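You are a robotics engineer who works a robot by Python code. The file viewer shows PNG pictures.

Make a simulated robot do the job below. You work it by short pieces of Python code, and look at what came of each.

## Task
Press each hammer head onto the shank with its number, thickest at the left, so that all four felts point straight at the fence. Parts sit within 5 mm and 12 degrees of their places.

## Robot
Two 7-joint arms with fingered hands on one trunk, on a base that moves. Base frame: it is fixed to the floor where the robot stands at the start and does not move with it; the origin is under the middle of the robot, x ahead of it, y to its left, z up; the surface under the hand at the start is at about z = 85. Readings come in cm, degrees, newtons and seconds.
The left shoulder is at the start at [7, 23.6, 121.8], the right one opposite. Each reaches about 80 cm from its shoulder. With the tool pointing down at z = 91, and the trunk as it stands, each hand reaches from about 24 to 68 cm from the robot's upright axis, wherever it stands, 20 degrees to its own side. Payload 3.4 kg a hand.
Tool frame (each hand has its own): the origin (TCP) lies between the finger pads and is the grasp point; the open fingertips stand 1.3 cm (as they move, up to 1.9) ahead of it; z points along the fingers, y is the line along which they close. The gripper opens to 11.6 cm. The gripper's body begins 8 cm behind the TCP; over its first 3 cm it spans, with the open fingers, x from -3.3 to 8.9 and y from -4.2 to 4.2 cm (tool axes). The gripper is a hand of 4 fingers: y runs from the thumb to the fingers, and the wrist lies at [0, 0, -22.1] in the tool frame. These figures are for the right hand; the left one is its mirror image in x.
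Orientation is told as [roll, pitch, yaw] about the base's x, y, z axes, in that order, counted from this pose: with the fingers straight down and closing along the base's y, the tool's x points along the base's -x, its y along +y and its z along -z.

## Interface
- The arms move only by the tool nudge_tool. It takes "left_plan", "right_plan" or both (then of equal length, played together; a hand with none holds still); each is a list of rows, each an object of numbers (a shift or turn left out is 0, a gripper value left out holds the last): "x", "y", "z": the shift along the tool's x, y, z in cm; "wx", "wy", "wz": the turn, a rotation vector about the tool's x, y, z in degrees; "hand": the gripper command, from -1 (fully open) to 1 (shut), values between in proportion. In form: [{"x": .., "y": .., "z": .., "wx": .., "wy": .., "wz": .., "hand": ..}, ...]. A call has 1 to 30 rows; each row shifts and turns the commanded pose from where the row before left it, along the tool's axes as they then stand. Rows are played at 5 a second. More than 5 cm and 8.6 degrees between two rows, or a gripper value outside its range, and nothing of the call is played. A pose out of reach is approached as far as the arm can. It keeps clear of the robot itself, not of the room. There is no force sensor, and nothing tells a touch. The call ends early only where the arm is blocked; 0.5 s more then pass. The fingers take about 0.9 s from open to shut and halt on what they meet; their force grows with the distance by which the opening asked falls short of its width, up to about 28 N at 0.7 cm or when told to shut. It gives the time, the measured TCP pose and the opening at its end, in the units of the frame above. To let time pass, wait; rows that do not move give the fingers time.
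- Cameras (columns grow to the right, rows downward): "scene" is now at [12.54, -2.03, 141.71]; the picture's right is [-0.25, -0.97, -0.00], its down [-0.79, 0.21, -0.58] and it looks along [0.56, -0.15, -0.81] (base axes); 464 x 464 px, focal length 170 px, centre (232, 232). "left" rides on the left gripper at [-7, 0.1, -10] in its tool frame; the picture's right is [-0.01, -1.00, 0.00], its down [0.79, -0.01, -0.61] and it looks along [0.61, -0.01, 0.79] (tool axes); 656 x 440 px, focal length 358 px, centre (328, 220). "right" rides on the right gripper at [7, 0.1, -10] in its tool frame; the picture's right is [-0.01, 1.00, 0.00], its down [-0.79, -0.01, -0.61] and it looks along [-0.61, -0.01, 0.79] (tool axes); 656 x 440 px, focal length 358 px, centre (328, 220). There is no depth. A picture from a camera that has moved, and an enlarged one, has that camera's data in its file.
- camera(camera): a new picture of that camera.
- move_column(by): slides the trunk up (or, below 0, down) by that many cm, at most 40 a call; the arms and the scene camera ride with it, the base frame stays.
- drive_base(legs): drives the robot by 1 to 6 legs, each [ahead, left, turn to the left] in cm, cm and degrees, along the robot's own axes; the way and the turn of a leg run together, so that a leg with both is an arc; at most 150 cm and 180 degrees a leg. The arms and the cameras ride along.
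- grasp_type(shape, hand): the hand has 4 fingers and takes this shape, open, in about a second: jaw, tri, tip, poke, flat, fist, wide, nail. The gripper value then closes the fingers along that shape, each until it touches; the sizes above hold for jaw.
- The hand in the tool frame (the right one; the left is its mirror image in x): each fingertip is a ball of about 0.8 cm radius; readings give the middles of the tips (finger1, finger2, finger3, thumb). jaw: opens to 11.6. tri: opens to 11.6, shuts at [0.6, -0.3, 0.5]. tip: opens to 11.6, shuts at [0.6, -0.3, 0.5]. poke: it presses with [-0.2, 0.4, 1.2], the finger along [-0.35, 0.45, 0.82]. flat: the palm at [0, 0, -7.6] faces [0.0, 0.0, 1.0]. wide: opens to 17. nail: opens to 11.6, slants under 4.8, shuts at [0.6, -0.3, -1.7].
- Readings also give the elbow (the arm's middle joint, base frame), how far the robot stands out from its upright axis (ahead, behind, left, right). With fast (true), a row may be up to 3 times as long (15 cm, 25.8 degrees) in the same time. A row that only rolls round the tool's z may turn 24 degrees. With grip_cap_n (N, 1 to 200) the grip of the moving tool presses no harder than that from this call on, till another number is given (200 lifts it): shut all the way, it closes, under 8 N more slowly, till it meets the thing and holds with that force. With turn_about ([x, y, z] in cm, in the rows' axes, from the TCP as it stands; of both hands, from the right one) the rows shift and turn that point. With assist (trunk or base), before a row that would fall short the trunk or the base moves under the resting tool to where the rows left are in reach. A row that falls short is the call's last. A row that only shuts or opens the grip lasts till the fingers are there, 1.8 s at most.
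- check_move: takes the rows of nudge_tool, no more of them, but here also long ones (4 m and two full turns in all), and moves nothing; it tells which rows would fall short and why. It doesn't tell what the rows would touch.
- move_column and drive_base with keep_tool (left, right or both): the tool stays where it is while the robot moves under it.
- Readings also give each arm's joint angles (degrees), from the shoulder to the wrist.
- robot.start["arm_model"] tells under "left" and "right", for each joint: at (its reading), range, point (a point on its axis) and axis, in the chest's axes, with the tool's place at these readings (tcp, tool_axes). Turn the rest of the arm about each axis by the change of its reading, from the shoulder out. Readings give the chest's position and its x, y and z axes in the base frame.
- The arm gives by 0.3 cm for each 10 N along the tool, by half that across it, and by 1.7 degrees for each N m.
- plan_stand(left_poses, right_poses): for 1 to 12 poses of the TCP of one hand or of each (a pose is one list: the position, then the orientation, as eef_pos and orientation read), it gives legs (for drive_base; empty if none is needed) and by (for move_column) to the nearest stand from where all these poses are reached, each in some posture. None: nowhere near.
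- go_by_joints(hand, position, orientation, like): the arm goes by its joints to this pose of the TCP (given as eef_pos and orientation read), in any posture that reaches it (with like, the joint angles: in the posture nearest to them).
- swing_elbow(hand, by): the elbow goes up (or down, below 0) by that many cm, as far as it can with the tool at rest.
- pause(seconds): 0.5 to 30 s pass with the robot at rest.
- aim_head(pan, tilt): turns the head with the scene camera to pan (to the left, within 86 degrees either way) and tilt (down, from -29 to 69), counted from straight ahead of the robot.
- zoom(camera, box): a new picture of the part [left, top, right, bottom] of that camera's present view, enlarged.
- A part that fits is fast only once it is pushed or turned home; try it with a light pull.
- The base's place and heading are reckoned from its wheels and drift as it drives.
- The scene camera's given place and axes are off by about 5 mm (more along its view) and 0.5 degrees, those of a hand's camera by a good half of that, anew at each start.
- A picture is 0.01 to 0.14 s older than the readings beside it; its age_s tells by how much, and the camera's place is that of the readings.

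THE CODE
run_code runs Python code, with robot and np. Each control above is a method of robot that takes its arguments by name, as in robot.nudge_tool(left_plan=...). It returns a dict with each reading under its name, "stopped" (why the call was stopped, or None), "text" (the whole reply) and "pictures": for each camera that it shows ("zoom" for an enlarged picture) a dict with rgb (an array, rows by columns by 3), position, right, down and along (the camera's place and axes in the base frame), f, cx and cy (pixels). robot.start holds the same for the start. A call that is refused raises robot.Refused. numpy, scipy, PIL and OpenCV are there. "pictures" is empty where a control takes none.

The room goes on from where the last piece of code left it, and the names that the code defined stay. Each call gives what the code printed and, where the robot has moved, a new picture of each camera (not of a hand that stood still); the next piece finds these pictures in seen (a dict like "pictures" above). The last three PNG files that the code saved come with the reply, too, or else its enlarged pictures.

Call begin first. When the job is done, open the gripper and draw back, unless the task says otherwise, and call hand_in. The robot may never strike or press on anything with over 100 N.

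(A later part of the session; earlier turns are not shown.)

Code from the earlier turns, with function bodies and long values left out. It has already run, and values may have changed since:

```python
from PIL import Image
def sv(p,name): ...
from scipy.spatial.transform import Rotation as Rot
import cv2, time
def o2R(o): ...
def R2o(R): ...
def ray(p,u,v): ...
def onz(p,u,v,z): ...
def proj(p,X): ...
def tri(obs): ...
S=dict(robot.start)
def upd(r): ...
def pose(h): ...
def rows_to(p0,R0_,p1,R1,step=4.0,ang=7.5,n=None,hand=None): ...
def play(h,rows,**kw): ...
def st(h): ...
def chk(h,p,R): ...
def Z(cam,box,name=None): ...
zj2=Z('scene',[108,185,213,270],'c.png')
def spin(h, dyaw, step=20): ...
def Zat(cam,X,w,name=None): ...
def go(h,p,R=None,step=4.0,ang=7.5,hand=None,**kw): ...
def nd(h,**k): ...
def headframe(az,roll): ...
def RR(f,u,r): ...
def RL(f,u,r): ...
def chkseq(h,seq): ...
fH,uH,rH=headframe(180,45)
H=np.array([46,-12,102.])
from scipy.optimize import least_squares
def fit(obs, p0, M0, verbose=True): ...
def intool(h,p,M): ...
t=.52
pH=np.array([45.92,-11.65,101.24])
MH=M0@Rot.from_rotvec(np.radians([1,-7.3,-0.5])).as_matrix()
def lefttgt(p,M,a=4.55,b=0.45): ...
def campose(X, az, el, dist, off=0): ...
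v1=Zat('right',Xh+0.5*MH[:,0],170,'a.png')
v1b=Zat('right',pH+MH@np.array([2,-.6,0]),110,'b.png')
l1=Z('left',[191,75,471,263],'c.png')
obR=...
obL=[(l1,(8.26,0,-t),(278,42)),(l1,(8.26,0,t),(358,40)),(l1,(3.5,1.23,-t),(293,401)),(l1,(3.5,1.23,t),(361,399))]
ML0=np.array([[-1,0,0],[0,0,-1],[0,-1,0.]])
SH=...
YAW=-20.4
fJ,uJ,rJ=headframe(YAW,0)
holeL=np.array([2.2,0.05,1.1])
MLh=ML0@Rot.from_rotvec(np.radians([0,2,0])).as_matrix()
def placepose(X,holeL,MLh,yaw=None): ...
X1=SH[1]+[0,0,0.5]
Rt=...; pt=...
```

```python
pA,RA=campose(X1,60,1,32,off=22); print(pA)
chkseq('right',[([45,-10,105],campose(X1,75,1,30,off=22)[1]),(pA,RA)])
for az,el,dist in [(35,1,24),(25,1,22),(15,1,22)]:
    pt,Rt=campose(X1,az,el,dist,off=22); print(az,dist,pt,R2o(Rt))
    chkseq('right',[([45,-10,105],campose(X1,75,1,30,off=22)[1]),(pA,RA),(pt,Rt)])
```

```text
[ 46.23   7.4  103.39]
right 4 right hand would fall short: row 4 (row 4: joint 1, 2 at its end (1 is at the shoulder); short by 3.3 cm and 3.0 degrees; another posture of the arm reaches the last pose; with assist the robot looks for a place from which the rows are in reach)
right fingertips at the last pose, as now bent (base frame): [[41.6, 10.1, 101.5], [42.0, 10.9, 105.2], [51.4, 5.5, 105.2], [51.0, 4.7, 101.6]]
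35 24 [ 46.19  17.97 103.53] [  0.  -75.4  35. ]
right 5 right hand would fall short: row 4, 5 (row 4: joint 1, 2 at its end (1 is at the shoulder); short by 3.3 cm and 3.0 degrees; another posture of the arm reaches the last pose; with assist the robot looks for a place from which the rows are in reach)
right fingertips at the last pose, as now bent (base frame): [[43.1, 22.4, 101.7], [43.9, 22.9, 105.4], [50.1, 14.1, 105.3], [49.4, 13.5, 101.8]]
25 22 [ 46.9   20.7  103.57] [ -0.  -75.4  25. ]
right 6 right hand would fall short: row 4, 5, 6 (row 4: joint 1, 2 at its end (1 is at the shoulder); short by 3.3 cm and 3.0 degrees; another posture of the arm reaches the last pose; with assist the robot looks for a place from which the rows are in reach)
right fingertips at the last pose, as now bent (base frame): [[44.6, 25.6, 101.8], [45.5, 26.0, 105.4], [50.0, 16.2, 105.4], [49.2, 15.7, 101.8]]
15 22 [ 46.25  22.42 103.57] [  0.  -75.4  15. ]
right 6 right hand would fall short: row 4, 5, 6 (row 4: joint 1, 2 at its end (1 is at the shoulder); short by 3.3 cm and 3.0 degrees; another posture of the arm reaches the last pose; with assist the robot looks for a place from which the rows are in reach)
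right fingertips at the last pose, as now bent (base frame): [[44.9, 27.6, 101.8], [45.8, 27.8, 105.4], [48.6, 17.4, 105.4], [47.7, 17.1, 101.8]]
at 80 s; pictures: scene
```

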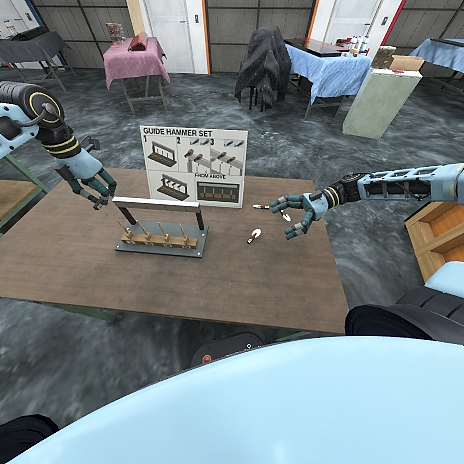

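```python
AM=robot.start['arm_model']
def FK(h,q,full=False):
    m=AM[h]; Tm=np.eye(4); pts=[]
    for i in range(7):
        pts.append((Tm@np.r_[m['point'][i],1])[:3])
        a=np.array(m['axis'][i]);a=a/np.linalg.norm(a);p=np.array(m['point'][i])
        R=Rot.from_rotvec(a*np.radians(q[i]-m['at'][i])).as_matrix()
        Ti=np.eye(4);Ti[:3,:3]=R;Ti[:3,3]=p-R@p;Tm=Tm@Ti
    C=np.array(S['chest axes']).T; c=np.array(S['chest position'])
    p=c+C@(Tm@np.r_[m['tcp'],1])[:3]; R=C@Tm[:3,:3]@np.array(m['tool_axes']).T
    if full: return p,R,[c+C@x for x in pts]
    return p,R
print(FK('right',S['right_joint angles'])[0],S['right_eef_pos'],R2o(FK('right',S['right_joint angles'])[1]),S['right_orientation'])
def IKall(h,p,R,n=60):
    rg=np.array(AM[h]['range']);out=[];rs=np.random.RandomState(0)
    for i in range(n):
        q0=rg[:,0]+rs.rand(7)*(rg[:,1]-rg[:,0])
        def res(q):
            pp,RR_=FK(h,q); return np.r_[pp-p,np.degrees(Rot.from_matrix(RR_.T@R).as_rotvec())*0.5]
        s=least_squares(res,q0,bounds=(rg[:,0],rg[:,1]),max_nfev=60)
        if s.cost<0.01: out.append((np.min(np.minimum(s.x-rg[:,0],rg[:,1]-s.x)),s.x,FK(h,s.x,True)[2][3]))
    out.sort(key=lambda a:-a[0]); return out
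for P in [(pA,RA),campose(X1,15,1,22,off=22),campose(X1,-10,1,22,off=22)]:
    print(P[0])
    for m,q,e in IKall('right',*P,n=30)[:8]: print('  ',round(m),q.round(0),e.round(0))
```

```text
[ 41.92 -25.68 100.06] [42.14, -25.93, 99.92] [ -0.12 -67.16  89.85] [0.4, -67.1, 89.5]
[ 46.23   7.4  103.39]
   23 [  26.   31.  -49.  121. -139.   34.   92.] [ 20. -36. 101.]
   23 [  10.   14.  -32.  121. -136.   49.   68.] [ 14. -28.  96.]
   23 [ 27.  32. -50. 121.  40. -34. -87.] [ 20. -36. 101.]
   23 [ 68.  43. -92. 121.   2. -21. -21.] [ 27. -40. 113.]
   23 [ 46.  41. -70. 121.  27. -25. -59.] [ 24. -39. 107.]
   23 [ 49.  42. -73. 121.  24. -24. -54.] [ 25. -40. 108.]
   23 [ 49.  42. -73. 121.  24. -24. -54.] [ 25. -40. 108.]
   23 [ 59.  43. -84. 121.  13. -21. -37.] [ 26. -40. 111.]
[ 46.25  22.42 103.57]
   7 [ 50. -16. -86.  86. -24. -85. -12.] [ 27. -13. 106.]
   6 [ 39. -17. -79.  86. 146.  80. 160.] [ 24. -13. 103.]
   6 [ 38. -17. -79.  86. -35. -80. -21.] [ 23. -13. 102.]
   5 [ 33. -18. -75.  86. -39. -77. -25.] [ 22. -12. 101.]
   4 [ 32. -19. -74.  86. -41. -76. -26.] [ 21. -12. 101.]
   3 [ 27. -20. -71.  86. -45. -73. -29.] [ 19. -12. 100.]
   1 [ 23. -22. -68.  86. -49. -70. -32.] [ 18. -11. 100.]
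   1 [ 21. -22. -67.  86. -50. -69. -33.] [ 17. -11. 100.]
[ 46.01  26.98 103.57]
at 80 s; pictures: none, as the robot has not moved
```

```python
Rv=campose(X1,75,1,30,off=22)[1]
go('right',[44,-20,114],Rv)
try:
    r=upd(robot.go_by_joints(hand='right',position=[44,-12,114],orientation=[float(a) for a in R2o(Rv)],like=[60,55,-84,121,13,-21,-37])); st('right'); print(S['right_elbow'])
    chkseq('right',[(pA+[0,0,4],RA),(pA,RA)])
except robot.Refused as e: print(e)
```

```text
right [44.04, -19.87, 114.03] [0.4, -75.5, 74.4] w 9.24 j [-6.7, 106.5, -6.4, 116.1, 6.7, 48.3, -12.6] t 81.4
right [43.88, -11.92, 114.03] [0.7, -75.3, 74.3] w 9.24 j [62.2, 81.9, -65.7, 123.5, -29.2, 36.6, 19.5] t 83.8
[13.23, -50.53, 120.53]
right 3 every row is in reach
right fingertips at the last pose, as now bent (base frame): [[41.7, 10.0, 101.4], [42.2, 10.9, 105.1], [51.5, 5.5, 105.1], [51.2, 4.6, 101.5]]
at 84 s; pictures: scene, right
```

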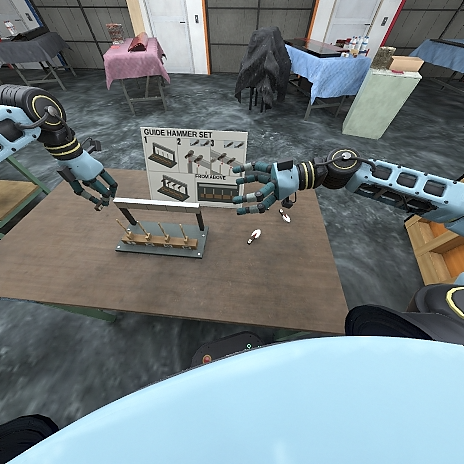

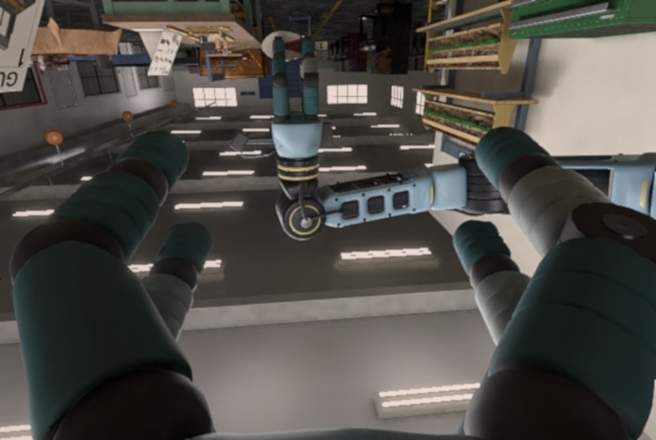

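```python
pt,Rt=placepose(SH[1]+[0,0,1.5],holeL,MLh)
go('left',pt,Rt,step=2)
pA,RA=campose(X1,58,0,33,off=23)
go('right',pA+[-1,-1,5],RA,hand=0)
go('right',pA,RA,step=2)
play('right',[{},{}])
def flip(p,name):
    Image.fromarray(np.asarray(p['rgb']).astype(np.uint8)[::-1,::-1]).save(name)
def ZR(X,w=110,name='a.png'):
    # right camera zoom, turned upright; camera data changed to match
    p=dict(Zat('right',X,w)); H_,W_=p['rgb'].shape[:2]
    p['rgb']=np.ascontiguousarray(p['rgb'][::-1,::-1]); p['right']=-np.array(p['right']); p['down']=-np.array(p['down']); p['cx']=W_-p['cx']; p['cy']=H_-p['cy']
    sv(p,name); return p
a1=ZR(X1+1.5*fJ,130,'a.png')
s1=Zat('scene',X1+[0,0,1],78,'b.png')
```

```text
left [58.55, 24.4, 101.85] [0.2, 0.0, -22.2] w 0.58 j [96.0, 36.1, -96.8, 67.1, -84.6, 88.9, -81.6] t 84.9
right [44.2, 5.73, 108.88] [0.6, -75.4, 57.2] w 5.76 j [53.8, 46.5, -71.6, 131.7, -156.4, 31.6, 133.3] t 87.0
right [45.06, 7.03, 104.0] [-1.1, -75.6, 59.1] w 5.76 j [41.2, 40.5, -66.1, 125.4, -157.8, 29.4, 122.4] t 88.9
at 89 s; pictures: scene, right, left, a.png, b.png
```

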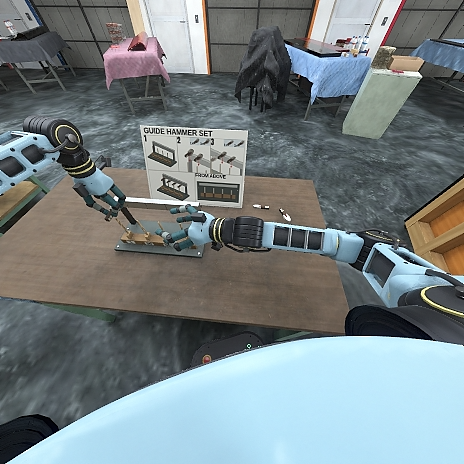

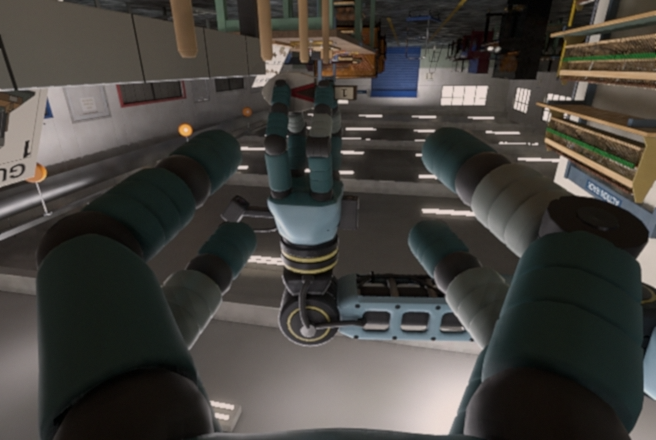

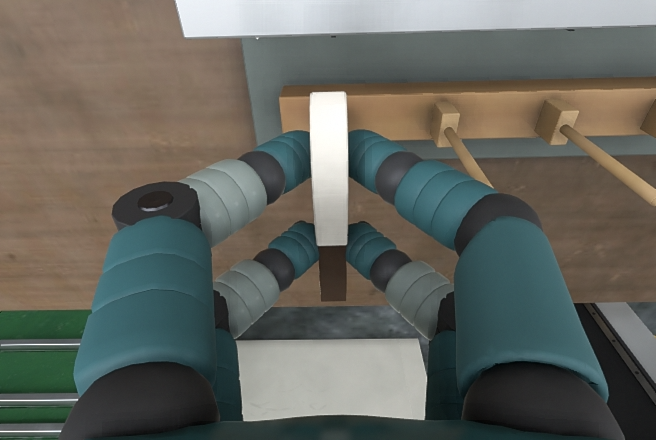

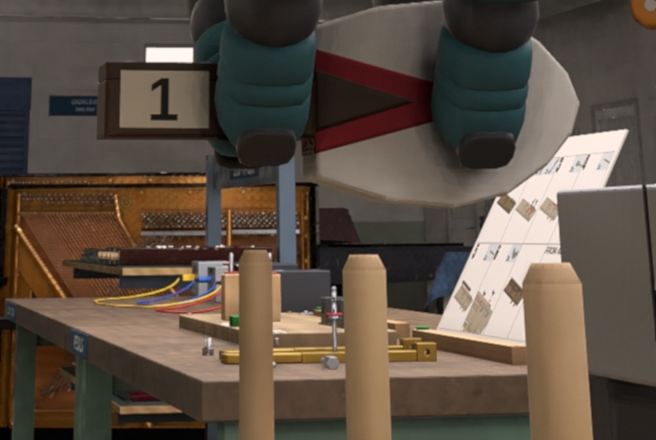

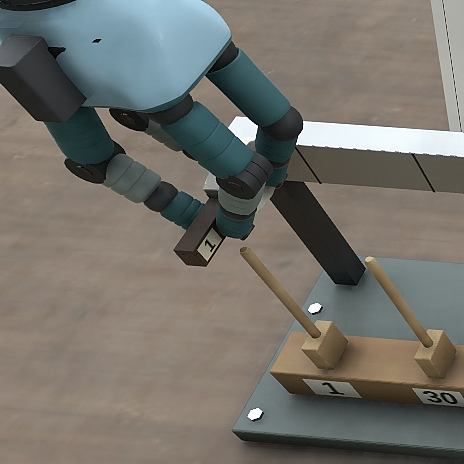

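```python
from PIL import ImageDraw
def crop(p,box,k,name,pts=None,lines=None):
    im=Image.fromarray(np.asarray(p['rgb']).astype(np.uint8)).crop(box).resize(((box[2]-box[0])*k,(box[3]-box[1])*k),Image.BICUBIC)
    im=Image.fromarray((255*(np.asarray(im)/255.)**0.7).astype(np.uint8))
    d=ImageDraw.Draw(im); stp=10 if k>=4 else 20
    for x in range((box[0]//stp+1)*stp,box[2],stp):
        d.line([((x-box[0])*k,0),((x-box[0])*k,8)],fill=(255,255,0)); d.text(((x-box[0])*k-8,9),str(x),fill=(255,255,0))
    for y in range((box[1]//stp+1)*stp,box[3],stp):
        d.line([(0,(y-box[1])*k),(8,(y-box[1])*k)],fill=(255,255,0)); d.text((10,(y-box[1])*k-5),str(y),fill=(255,255,0))
    T_=lambda q:((q[0]-box[0])*k,(q[1]-box[1])*k)
    for l in (lines or []): d.line([T_(q) for q in l],fill=(0,255,0))
    for q in (pts or []):
        x,y=T_(q); d.line([(x-5,y),(x+5,y)],fill=(255,0,255)); d.line([(x,y-5),(x,y+5)],fill=(255,0,255))
    im.save(name)
crop(s1,(160,180,280,280),7,'a.png')
```

```text
at 89 s; pictures: a.png
```

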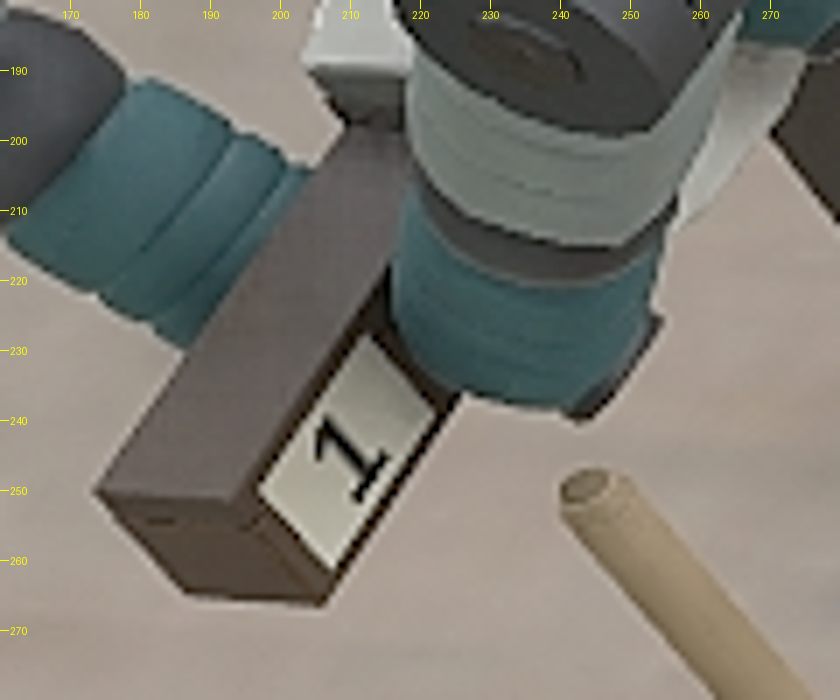

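```python
HA=2.15
def relfit(views,tip0,p0,M0):
    # views: list of (pic, [(q,uv)], tip_uv); tip held at tip0, each view gets a free image shift
    def res(x):
        M=Rot.from_rotvec(x[3:6]).as_matrix()@M0; out=[]
        for i,(pic,obs,tuv) in enumerate(views):
            sh=x[6+2*i:8+2*i]
            for q,uv in obs:
                X=x[:3]+M@np.array(q); d=(X-pic['position'])@pic['along']
                out.append((proj(pic,X)-np.array(uv))*d/pic['f']+sh)
            if tuv is not None:
                d=(tip0-pic['position'])@pic['along']
                out.append(3*((proj(pic,tip0)-np.array(tuv))*d/pic['f']+sh))
        return np.concatenate(out)
    s=least_squares(res,np.r_[p0,0,0,0,np.zeros(2*len(views))])
    M=Rot.from_rotvec(s.x[3:6]).as_matrix()@M0; p=s.x[:3]
    MJ=np.stack([fJ,uJ,rJ],1); hole=p+M@np.array([HA,-.6,0])
    print('rms',np.sqrt(np.mean(s.fun**2)).round(3),'max',np.abs(s.fun).max().round(3),'shifts',s.x[6:])
    print('hole - tip (f,u,r)',MJ.T@(hole-tip0),' rot about f,u,r',np.degrees(Rot.from_matrix(MJ.T@M).as_rotvec()))
    return p,M
MJ=np.stack([fJ,uJ,rJ],1)
vA=(a1,[((0,.6,t),(106,62)),((0,-.6,t),(104,138)),((0,.6,-t),(98,64)),((.22,.46,t),(121,70)),((.22,-.46,t),(120,128)),((1.7,.46,t),(209,70)),((1.7,-.46,t),(209,129)),((3.5,.82,t),(318,50)),((3.5,-.82,t),(315,152)),((5.24,0,t),(413,102)),((8.26,0,t),(580,103))],(255,250))
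vS=(s1,[((0,.6,-t),(173.3,250.1)),((0,.6,t),(193.3,251.6)),((0,-.6,t),(206.3,266.6)),((0,-.6,-t),(186.5,264.8)),((.22,.46,t),(196.7,249.8)),((.22,-.46,t),(207.8,261.8)),((1.7,.46,t),(212.3,227.5)),((1.7,-.46,t),(222.5,239.2)),((3.5,.6,-t),(209.5,197.5)),((3.5,1.23,-t),(203.3,188.8))],(243.4,249.6))
p,M=relfit([vA,vS],SH[1],SH[1]+[0,0,2]-2*fJ,MJ)
print(intool('left',p+M@np.array([HA,-.6,0]),M))
lc=seen['left']
def azim(d): return np.degrees(np.arctan2(d[1],d[0]))
print('fence',azim(onz(lc,656,26,100.4)-onz(lc,184,37,100.4))+90,'head',azim(onz(lc,328.5,92,101.4)-onz(lc,333,300,102)))
print('mark',MJ.T@(onz(lc,334,35,100.4)-SH[1]), 'head tip',MJ.T@(onz(lc,328.5,92,101.4)-SH[1]),'tail',MJ.T@(onz(lc,333,300,102)-SH[1]))
lines=[[proj(a1,p+M@np.array(q))+0 for q in [(HA,-.6,0),(HA,-3,0)]]]
Z('left',[250,10,450,144],'b.png');
```

```text
rms 0.029 max 0.097 shifts [ 0.23 -0.05 -0.24 -0.03]
hole - tip (f,u,r) [-0.4   1.75 -0.16]  rot about f,u,r [ 2.04 -0.98  0.12]
(array([2.66, 0.  , 0.85]), array([[-1.  ,  0.  , -0.02],
       [ 0.02, -0.03, -1.  ],
       [-0.  , -1.  ,  0.03]]))
fence -20.980071908072958 head -20.865167353526857
mark [7.26 1.2  0.43] head tip [5.97 2.2  0.23] tail [-2.37  2.8   0.16]
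at 89 s; pictures: b.png
```

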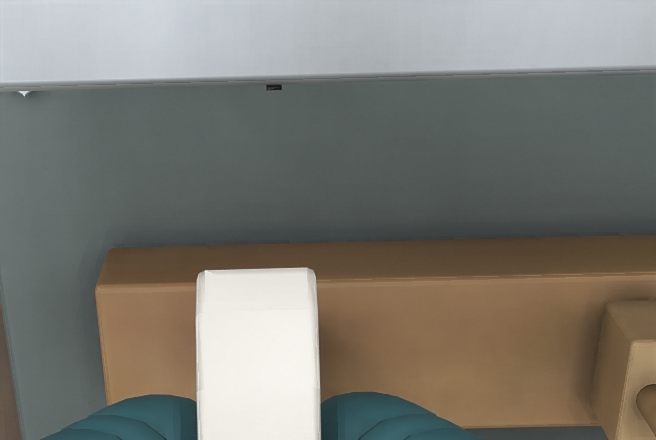

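```python
def mvJ(h,f=0,u=0,r=0,n=1,rot=None,**kw):
    p0,Rc=pose(h); d=Rc.T@(MJ@np.array([f,u,r]))/n
    row=dict(x=float(d[0]),y=float(d[1]),z=float(d[2]))
    if rot is not None:
        w=Rc.T@(MJ@np.array(rot,float))/n; row.update(wx=float(w[0]),wy=float(w[1]),wz=float(w[2]))
    rr=play(h,[row]*n+[{}],**kw); p1,_=pose(h)
    print('moved (f,u,r)',MJ.T@(p1-p0),'pos',S[h+'_eef_pos'],S[h+'_orientation'],S[h+'_fingertips']); return rr
mvJ('left',0.4,-1.35,0.18,n=2)
a2=ZR(X1+1.0*fJ,110,'a.png')
s2=Zat('scene',X1+[0,0,1],78); crop(s2,(175,190,295,290),7,'b.png')
l2=Z('left',[250,10,450,144],'c.png')
```

```text
moved (f,u,r) [ 0.44 -1.24  0.24] pos [58.88, 24.13, 100.56] [0.2, 0.1, -22.7] [[-1.92, 1.09, 0.33], [1.88, 1.0, 0.37], [1.92, -0.94, 0.41], [-1.83, -0.89, 0.47]]
at 91 s; pictures: scene, left, a.png, b.png, c.png
```

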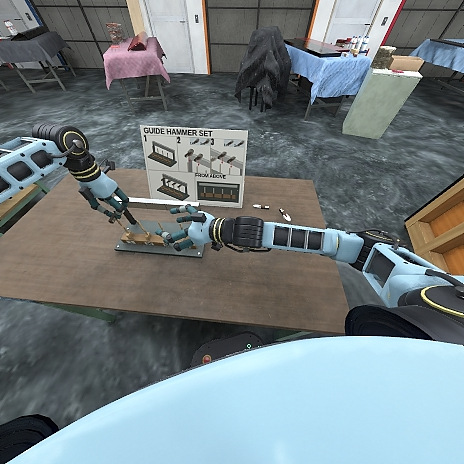

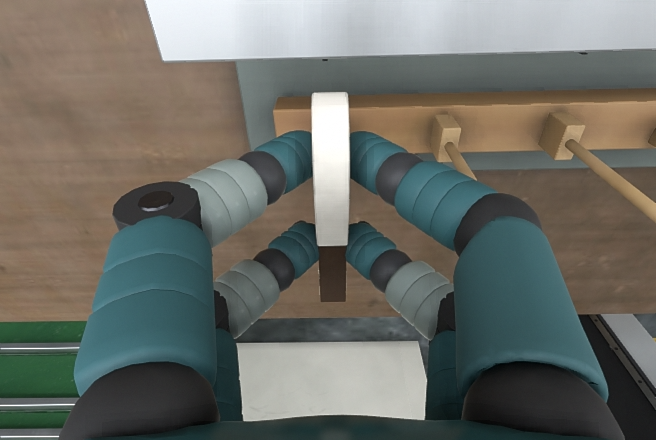

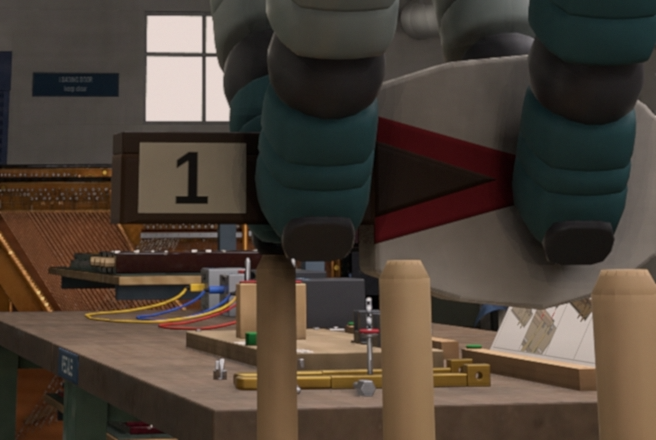

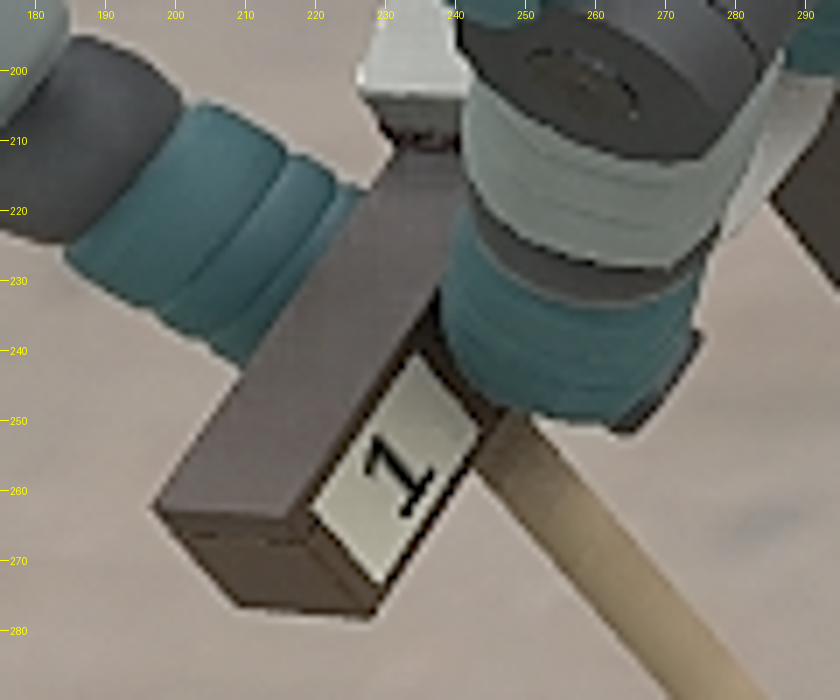

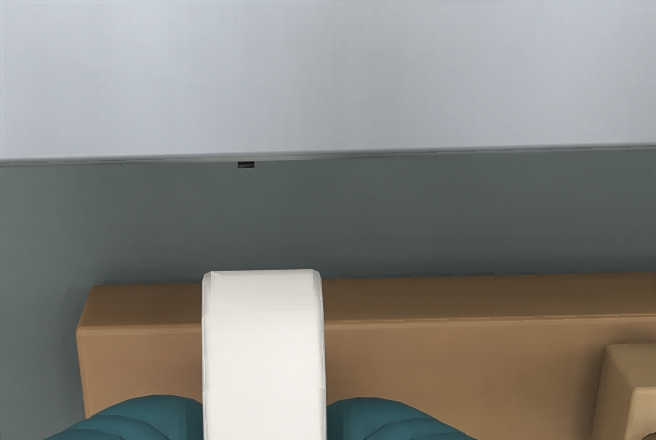

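```python
def conv(pa,uv,pb): return ((uv[0]-pa['cx'])/pa['f']*pb['f']+pb['cx'],(uv[1]-pa['cy'])/pa['f']*pb['f']+pb['cy'])
def imshift(pa,pb,box):
    A=cv2.cvtColor(pa['rgb'].astype(np.uint8),cv2.COLOR_RGB2GRAY)[box[1]:box[3],box[0]:box[2]].astype(np.float32);B=cv2.cvtColor(pb['rgb'].astype(np.uint8),cv2.COLOR_RGB2GRAY)[box[1]:box[3],box[0]:box[2]].astype(np.float32)
    return np.array(cv2.phaseCorrelate(A,B,cv2.createHanningWindow(A.shape[::-1],cv2.CV_32F))[0])
sh=imshift(s1,s2,(260,280,420,430)); print(sh,conv(s1,(243.4,249.6),s2))
tipS=np.array([243.4,249.6])+sh
vA=(a2,[((0,.6,t),(123,131)),((0,-.6,t),(120,222)),((0,.6,-t),(112,133)),((.22,.46,t),(140,141)),((.22,-.46,t),(139,212)),((1.7,.46,t),(246,142)),((1.7,-.46,t),(247,213)),((3.5,.82,t),(378,118)),((3.5,-.82,t),(376,241)),((5.24,0,t),(491,180))],(276.5,254))
vS=(s2,[((0,.6,-t),(196.5,262.3)),((0,.6,t),(216,263.7)),((0,-.6,t),(228.3,278.6)),((0,-.6,-t),(208.8,276.8)),((.22,.46,t),(219.5,262.3)),((.22,-.46,t),(229.8,274)),((1.7,.46,t),(234.2,240.3)),((1.7,-.46,t),(243.7,252)),((3.5,.6,-t),(231.5,211)),((3.5,1.23,-t),(226,202.3))],tipS)
p,M=relfit([vA,vS],SH[1],p,MJ)
lc=seen['left']
print('mark',MJ.T@(onz(l2,246,164,100.4)-SH[1]), 'head tip',MJ.T@(onz(l2,261,270,100.15)-SH[1]),'tail',MJ.T@(onz(lc,332.5,301,100.75)-SH[1]))
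```

```text
[-0.05  0.05] (243.39999999999998, 249.6)
rms 0.031 max 0.097 shifts [ 0.24 -0.06 -0.24 -0.03]
hole - tip (f,u,r) [-0.1   0.41  0.09]  rot about f,u,r [ 1.84 -1.18 -0.23]
mark [7.3  1.2  0.34] head tip [6.38 0.95 0.43] tail [-1.95  1.55  0.3 ]
at 91 s; pictures: none, as the robot has not moved
```

```python
mvJ('left',0.09,-0.2,-0.05,n=1)
mvJ('left',0,-0.5,0,n=4)
a3=ZR(X1+1.0*fJ,110,'a.png')
s3=Zat('scene',X1+[0,0,1],78); crop(s3,(175,190,295,290),7,'b.png')
```

```text
moved (f,u,r) [ 0.07 -0.26 -0.05] pos [58.96, 24.15, 100.3] [0.2, 0.1, -22.7] [[-1.92, 1.09, 0.33], [1.88, 1.0, 0.37], [1.92, -0.94, 0.41], [-1.83, -0.89, 0.47]]
moved (f,u,r) [-0.04 -0.29  0.01] pos [58.92, 24.15, 100.01] [0.2, 0.0, -22.8] [[-1.92, 1.09, 0.33], [1.88, 1.0, 0.37], [1.92, -0.94, 0.41], [-1.88, -0.96, 0.45]]
at 92 s; pictures: scene, left, a.png, b.png
```

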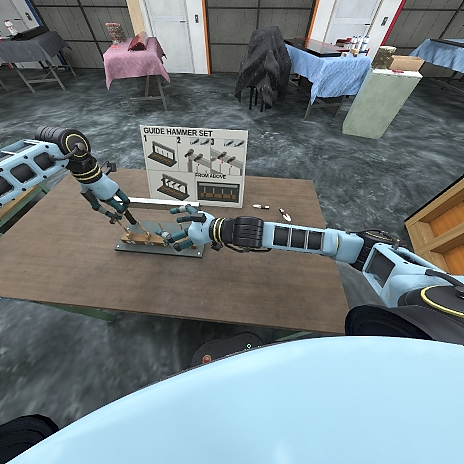

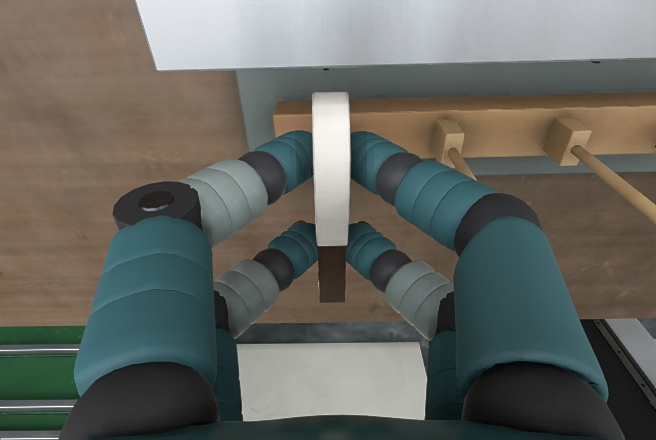

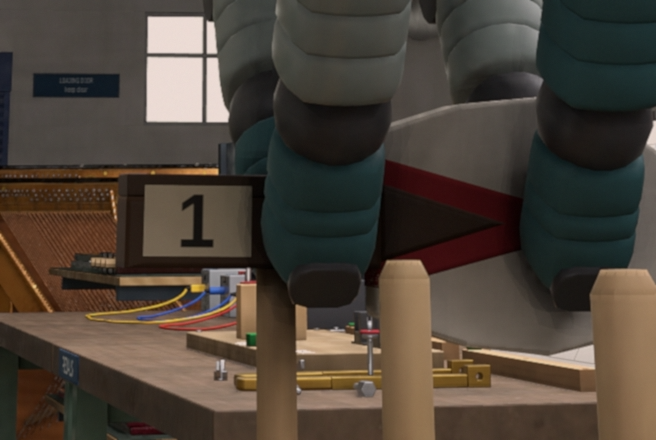

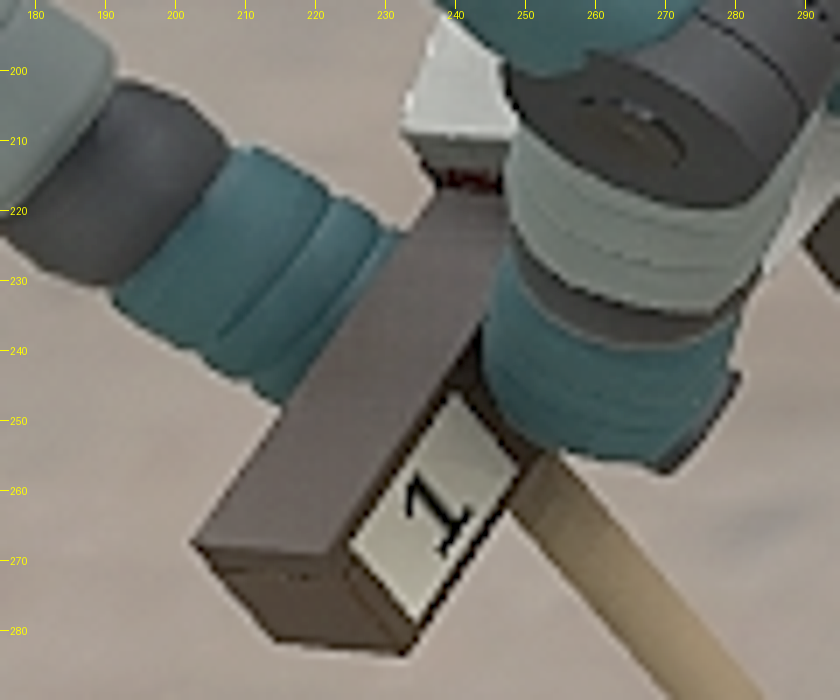

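```python
def track(ref,box,p):
    T_=cv2.cvtColor(ref['rgb'].astype(np.uint8),cv2.COLOR_RGB2GRAY)[box[1]:box[3],box[0]:box[2]]
    G=cv2.cvtColor(p['rgb'].astype(np.uint8),cv2.COLOR_RGB2GRAY)
    m=cv2.matchTemplate(G,T_,cv2.TM_CCOEFF_NORMED); _,sc,_,loc=cv2.minMaxLoc(m)
    return np.array(loc)-box[:2],round(sc,2)
for i in range(3):
    mvJ('left',0,-0.2,0,n=2)
    a4=ZR(X1+1.0*fJ,110,'a.png'); print('  head px',track(a3,(140,180,245,262),a4),'bg',track(a3,(25,65,125,105),a4))
s3=Zat('scene',X1+[0,0,1],78); crop(s3,(175,190,295,290),7,'b.png')
```

```text
moved (f,u,r) [ 0.04 -0.16 -0.03] pos [58.97, 24.16, 99.85] [0.2, 0.1, -22.8] [[-1.92, 1.09, 0.33], [1.88, 1.0, 0.37], [1.92, -0.94, 0.41], [-1.88, -0.96, 0.45]]
  head px (array([0, 4]), 0.99) bg (array([-2, -2]), 0.99)
moved (f,u,r) [0.02 0.01 0.02] pos [58.98, 24.13, 99.86] [0.2, 0.1, -22.8] [[-1.92, 1.09, 0.33], [1.88, 1.0, 0.37], [1.92, -0.94, 0.41], [-1.88, -0.96, 0.45]]
  head px (array([0, 9]), 0.99) bg (array([-1, -1]), 0.98)
moved (f,u,r) [-0.   -0.23  0.11] pos [58.94, 24.03, 99.63] [0.2, 0.1, -22.8] [[-1.92, 1.09, 0.33], [1.88, 1.0, 0.37], [1.83, -0.83, 0.25], [-1.88, -0.96, 0.45]]
  head px (array([ 0, 16]), 0.98) bg (array([-2, -1]), 0.99)
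at 94 s; pictures: scene, left, a.png, b.png
```

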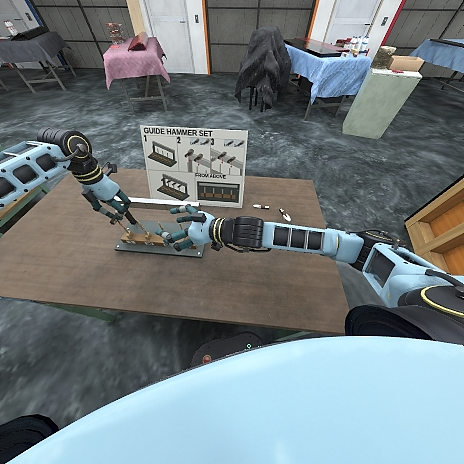

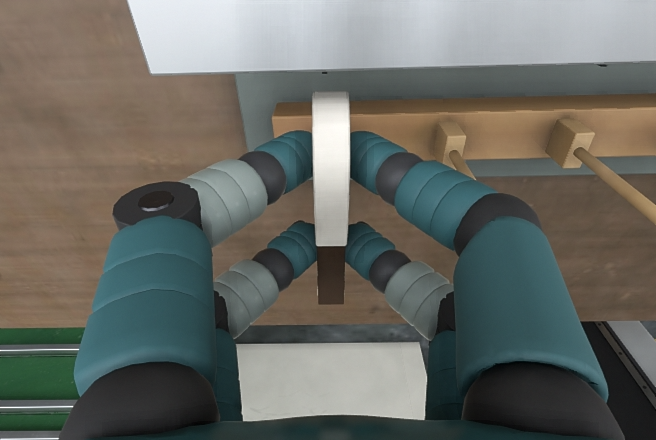

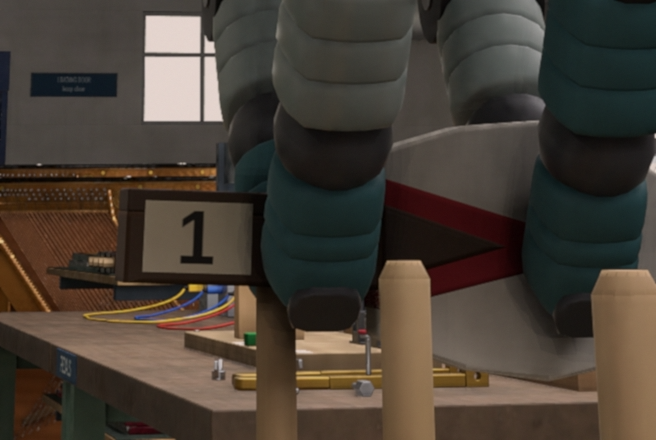

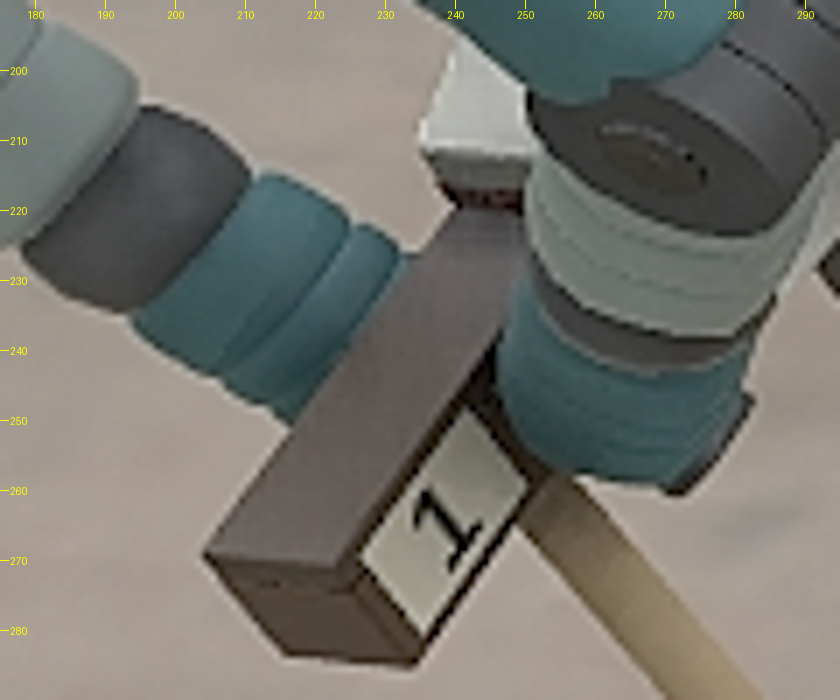

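```python
for i in range(4):
    mvJ('left',0,-0.2,0,n=2)
    a4=ZR(X1+1.0*fJ,110,'a.png'); print('  head px',track(a3,(140,180,245,262),a4),'felt',track(a3,(435,200,520,320),a4),'bg',track(a3,(25,65,125,105),a4))
s3=Zat('scene',X1+[0,0,1],78); crop(s3,(175,190,295,290),7,'b.png')
```

```text
moved (f,u,r) [-0.25 -0.15 -0.08] pos [58.73, 24.19, 99.48] [0.2, 0.1, -22.9] [[-1.92, 1.09, 0.33], [1.88, 1.0, 0.37], [1.83, -0.83, 0.25], [-1.77, -0.91, 0.38]]
  head px (array([ 0, 18]), 0.97) felt (array([ 2, 26]), 1.0) bg (array([-3, -2]), 0.98)
moved (f,u,r) [ 0.18 -0.02 -0.04] pos [58.91, 24.17, 99.46] [0.2, 0.3, -22.8] [[-1.92, 1.09, 0.33], [1.88, 1.0, 0.37], [1.83, -0.83, 0.25], [-1.77, -0.91, 0.38]]
  head px (array([ 1, 23]), 0.94) felt (array([-2, 35]), 0.99) bg (array([-2, -2]), 0.99)
moved (f,u,r) [ 0.07 -0.39  0.15] pos [58.92, 24.01, 99.07] [0.2, 0.3, -22.7] [[-1.92, 1.09, 0.33], [1.88, 1.0, 0.37], [1.83, -0.83, 0.25], [-1.77, -0.91, 0.38]]
  head px (array([-1, 50]), 0.96) felt (array([ 2, 59]), 1.0) bg (array([-5, -3]), 0.99)
moved (f,u,r) [-0.06  0.   -0.11] pos [58.9, 24.13, 99.07] [0.2, 0.3, -22.7] [[-1.92, 1.09, 0.33], [1.88, 1.0, 0.37], [1.83, -0.83, 0.25], [-1.77, -0.91, 0.38]]
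  head px (array([-7, 51]), 0.95) felt (array([-4, 62]), 1.0) bg (array([-11,  -7]), 0.99)
at 97 s; pictures: scene, left, a.png, b.png
```

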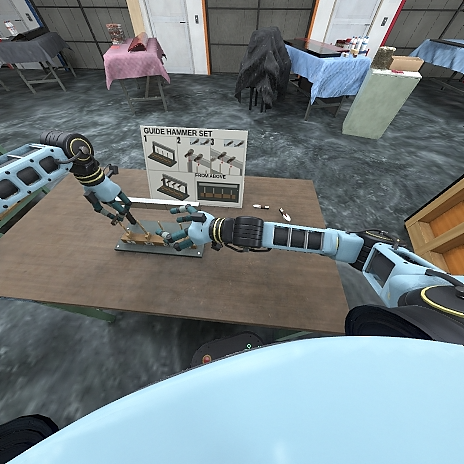

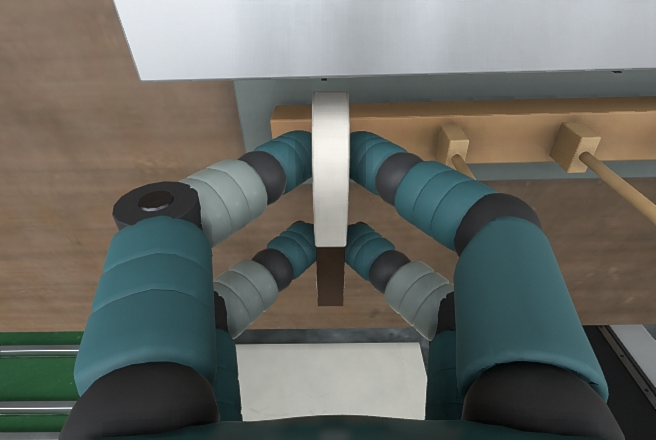

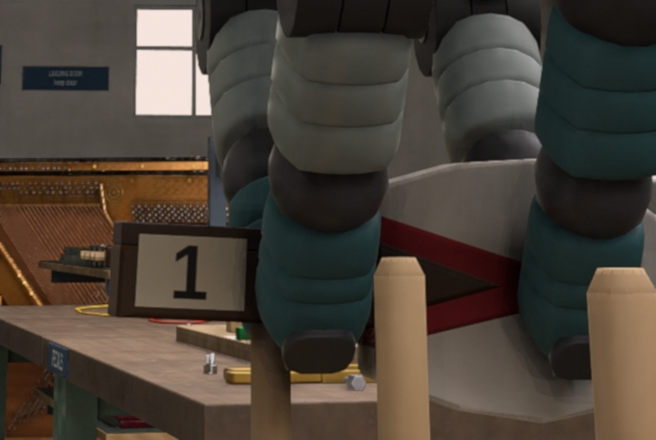

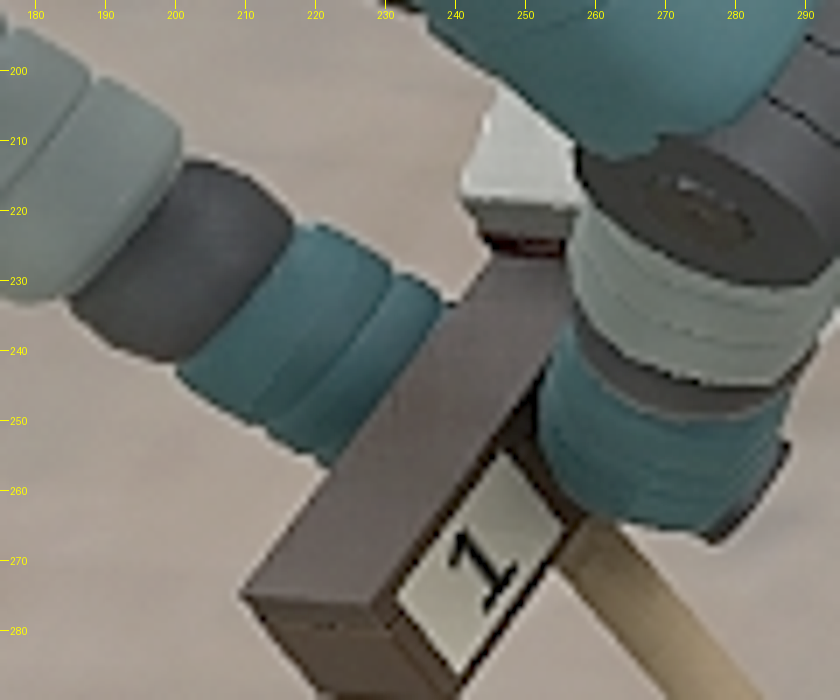

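```python
def look():
    a=ZR(X1+1.0*fJ,110,'a.png'); print('  head px',track(a3,(140,180,245,262),a),'felt',track(a3,(435,200,520,320),a),'shank30',track(a3,(385,255,430,290),a)); return a
mvJ('left',0,-0.15,0,n=2); a4=look()
mvJ('left',0,0.8,0,n=4); a4=look()
```

```text
moved (f,u,r) [ 0.   -0.02  0.  ] pos [58.9, 24.13, 99.05] [0.2, 0.4, -22.8] [[-1.92, 1.09, 0.33], [1.88, 1.0, 0.37], [1.83, -0.83, 0.25], [-1.77, -0.91, 0.38]]
  head px (array([-6, 52]), 0.95) felt (array([-3, 64]), 0.99) shank30 (array([-5, -3]), 0.97)
moved (f,u,r) [0.05 0.02 0.09] pos [58.92, 24.03, 99.07] [0.0, 0.3, -22.9] [[-1.92, 1.09, 0.33], [1.88, 1.0, 0.37], [1.83, -0.83, 0.25], [-1.77, -0.91, 0.38]]
  head px (array([ 3, 61]), 0.97) felt (array([ 9, 63]), 1.0) shank30 (array([5, 3]), 0.99)
at 99 s; pictures: scene, a.png
```

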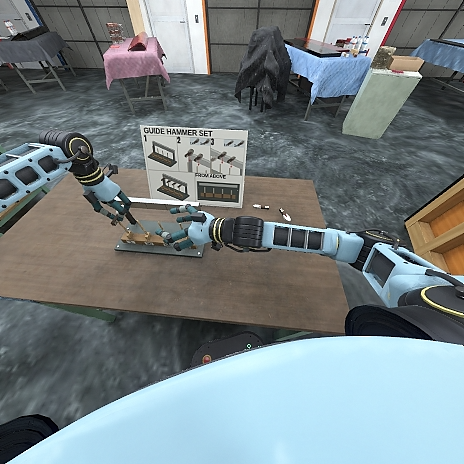

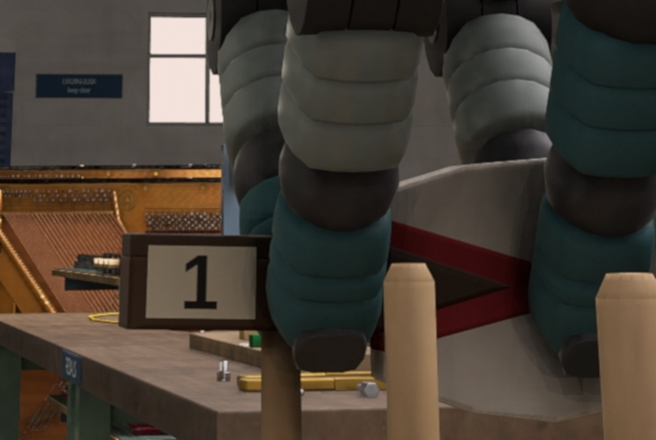

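```python
mvJ('left',0,0.25,0,n=2); a4=look()
mvJ('left',0,-0.25,0,n=2); a4=look()
```

```text
moved (f,u,r) [-0.05  0.03 -0.09] pos [58.9, 24.13, 99.1] [0.2, 0.0, -22.8] [[-1.92, 1.09, 0.33], [1.88, 1.0, 0.37], [1.83, -0.83, 0.25], [-1.77, -0.91, 0.38]]
  head px (array([-6, 61]), 0.97) felt (array([ 0, 57]), 1.0) shank30 (array([-3,  1]), 0.97)
moved (f,u,r) [-0.01 -0.04  0.  ] pos [58.89, 24.13, 99.06] [0.2, -0.1, -22.8] [[-1.92, 1.09, 0.33], [1.88, 1.0, 0.37], [1.83, -0.83, 0.25], [-1.77, -0.91, 0.38]]
  head px (array([-5, 60]), 0.97) felt (array([ 0, 58]), 1.0) shank30 (array([-3,  1]), 0.98)
at 101 s; pictures: scene, a.png
```

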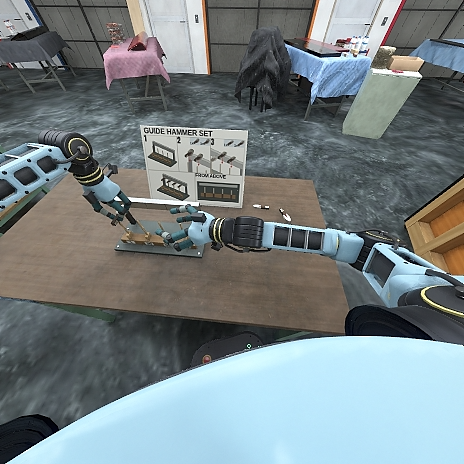

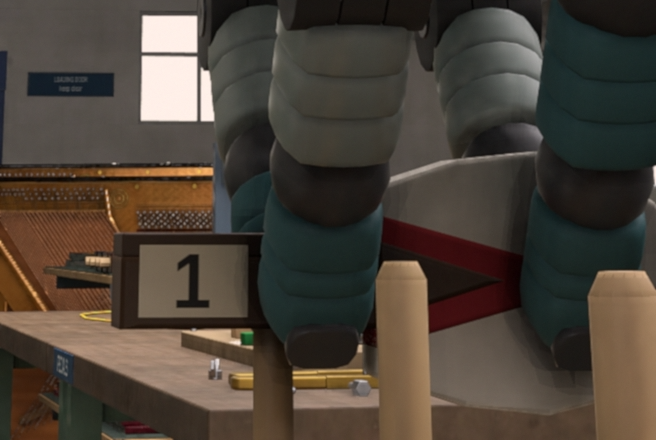

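```python
nd('left',hand=0.4)
play('left',[{}])
mvJ('left',0,7,0,n=5)
a5=ZR(X1+1.5*fJ,130,'a.png')
s3=Zat('scene',X1,78,'b.png')
```

```text
[58.89, 24.05, 99.06] [0.1, 0.2, -22.7] 3.46 [[-1.91, 2.63, 0.49], [1.93, 2.59, 0.46], [1.87, -2.47, 0.58], [-1.74, -2.64, 0.43]]
moved (f,u,r) [-0.04  7.01 -0.05] pos [58.87, 24.11, 106.08] [0.1, 0.1, -22.7] [[-1.91, 2.63, 0.49], [1.93, 2.59, 0.46], [1.87, -2.47, 0.58], [-1.74, -2.64, 0.43]]
at 104 s; pictures: scene, left, a.png, b.png
```

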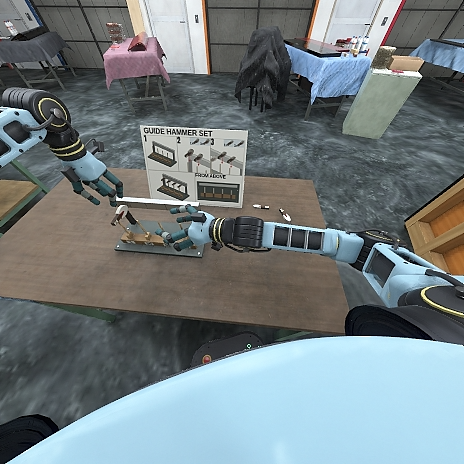

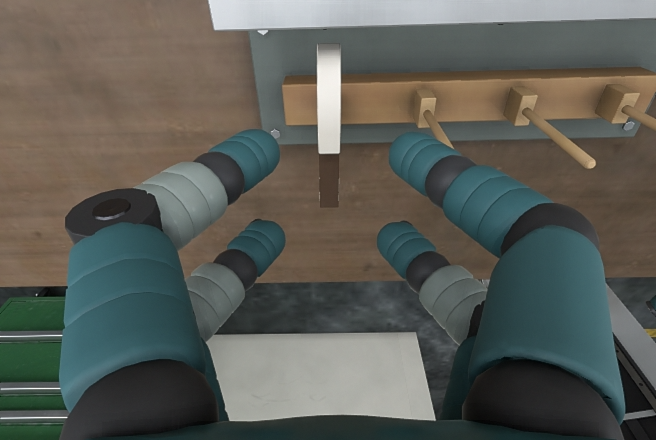

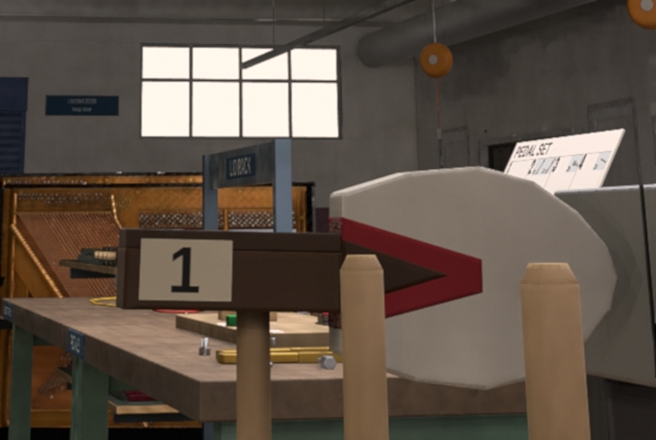

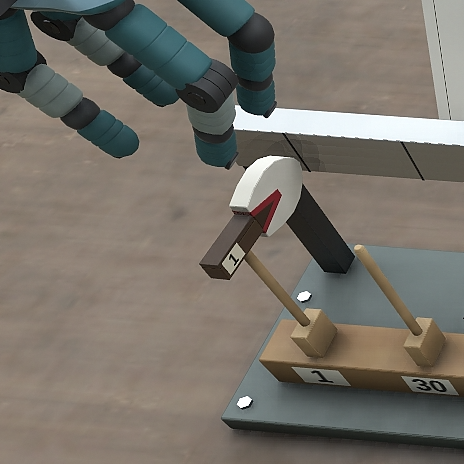

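```python
go('right',pose('right')[0]+[0,-3,6])
go('right',[44,-14,112],campose(X1,70,1,30,off=22)[1])
go('left',[52,18,116],[0,0,-20])
def showIK(h,p,R,n=30,k=6):
    R=np.asarray(R,float)
    if R.shape==(3,):R=o2R(R)
    print(p)
    for m,q,e in IKall(h,np.array(p,float),R,n=n)[:k]: print('  ',round(m),q.round(0),e.round(0))
showIK('right',[44,-16,86.5],[0,0,-54])
showIK('right',H-1.3*fH,RR(fH,uH,rH))
showIK('right',[59,-36,86.5],[0,0,188])
showIK('right',[60,-32.5,86.5],[0,0,69])
```

```text
right [45.08, 4.1, 109.99] [-0.9, -75.4, 59.4] w 5.76 j [46.8, 47.2, -60.1, 132.2, -142.7, 33.4, 118.3] t 104.5
right [43.87, -14.27, 111.96] [0.4, -75.4, 69.4] w 5.8 j [40.9, 87.3, -48.0, 126.3, -25.9, 32.4, 14.6] t 106.2
left [52.11, 18.29, 115.64] [0.2, 0.0, -20.0] w 3.5 j [110.0, 36.2, -90.0, 80.4, -76.0, 104.1, -64.0] t 108.2
[44, -16, 86.5]
   32 [ 67.  45. -86. 105.  71. -83.  25.] [ 27. -41. 114.]
   30 [ 62.  44. -80. 105.  68. -85.  24.] [ 26. -41. 112.]
   27 [ 59.  44. -76. 105.  66. -88.  23.] [ 26. -40. 111.]
   18 [  75.   45.  -95.  105. -105.   78. -154.] [ 28. -41. 116.]
   17 [ 43.  38. -57. 105.  56. -98.  17.] [ 24. -39. 106.]
   14 [  57.   43.  -75.  105. -114.   88. -158.] [ 26. -40. 111.]
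[ 47.3 -12.  102. ]
   41 [ 65.  58. -66. 103. -67.  66. -55.] [ 23. -45. 116.]
   41 [ 71.  59. -74. 103. -63.  63. -57.] [ 23. -46. 117.]
   41 [ 86.  60. -93. 103. -55.  57. -61.] [ 23. -46. 121.]
   36 [ 45.  49. -40. 103. 100. -79. 129.] [ 22. -43. 110.]
   36 [ 45.  49. -40. 103. -80.  79. -51.] [ 22. -43. 110.]
   36 [ 45.  49. -39. 103. -80.  79. -51.] [ 22. -43. 110.]
[59, -36, 86.5]
   23 [  55.   30.  -36.   49. -134.   92.  -95.] [ 29. -36. 110.]
   19 [  91.   34. -128.   49.  -63.   64.  -90.] [ 31. -37. 121.]
   16 [ 50.   7.  15.  49.  -7. -99.  66.] [ 30. -28. 107.]
   10 [ 75. -13.  88.  49. -80. -79.  45.] [ 33. -21. 115.]
   10 [  75.  -13.   88.   49.  100.   79. -135.] [ 33. -20. 115.]
   10 [  95.   32. -137.   49.  -54.   61.  -92.] [ 31. -36. 122.]
[60, -32.5, 86.5]
   33 [  68.   33.  -71.   47. -108.   82.   33.] [ 30. -36. 114.]
   29 [  63.   31.  -57.   47. -119.   86.   31.] [ 30. -35. 112.]
   26 [  76.   34.  -89.   47.   86.  -77. -146.] [ 31. -36. 116.]
   26 [  60.   29.  -49.   47. -126.   89.   30.] [ 30. -35. 111.]
   26 [  71.   33.  -77.   47.   77.  -80. -146.] [ 30. -36. 114.]
   25 [  59.   28.  -45.   47. -129.   90.   29.] [ 30. -35. 110.]
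at 108 s; pictures: scene, right, left
```

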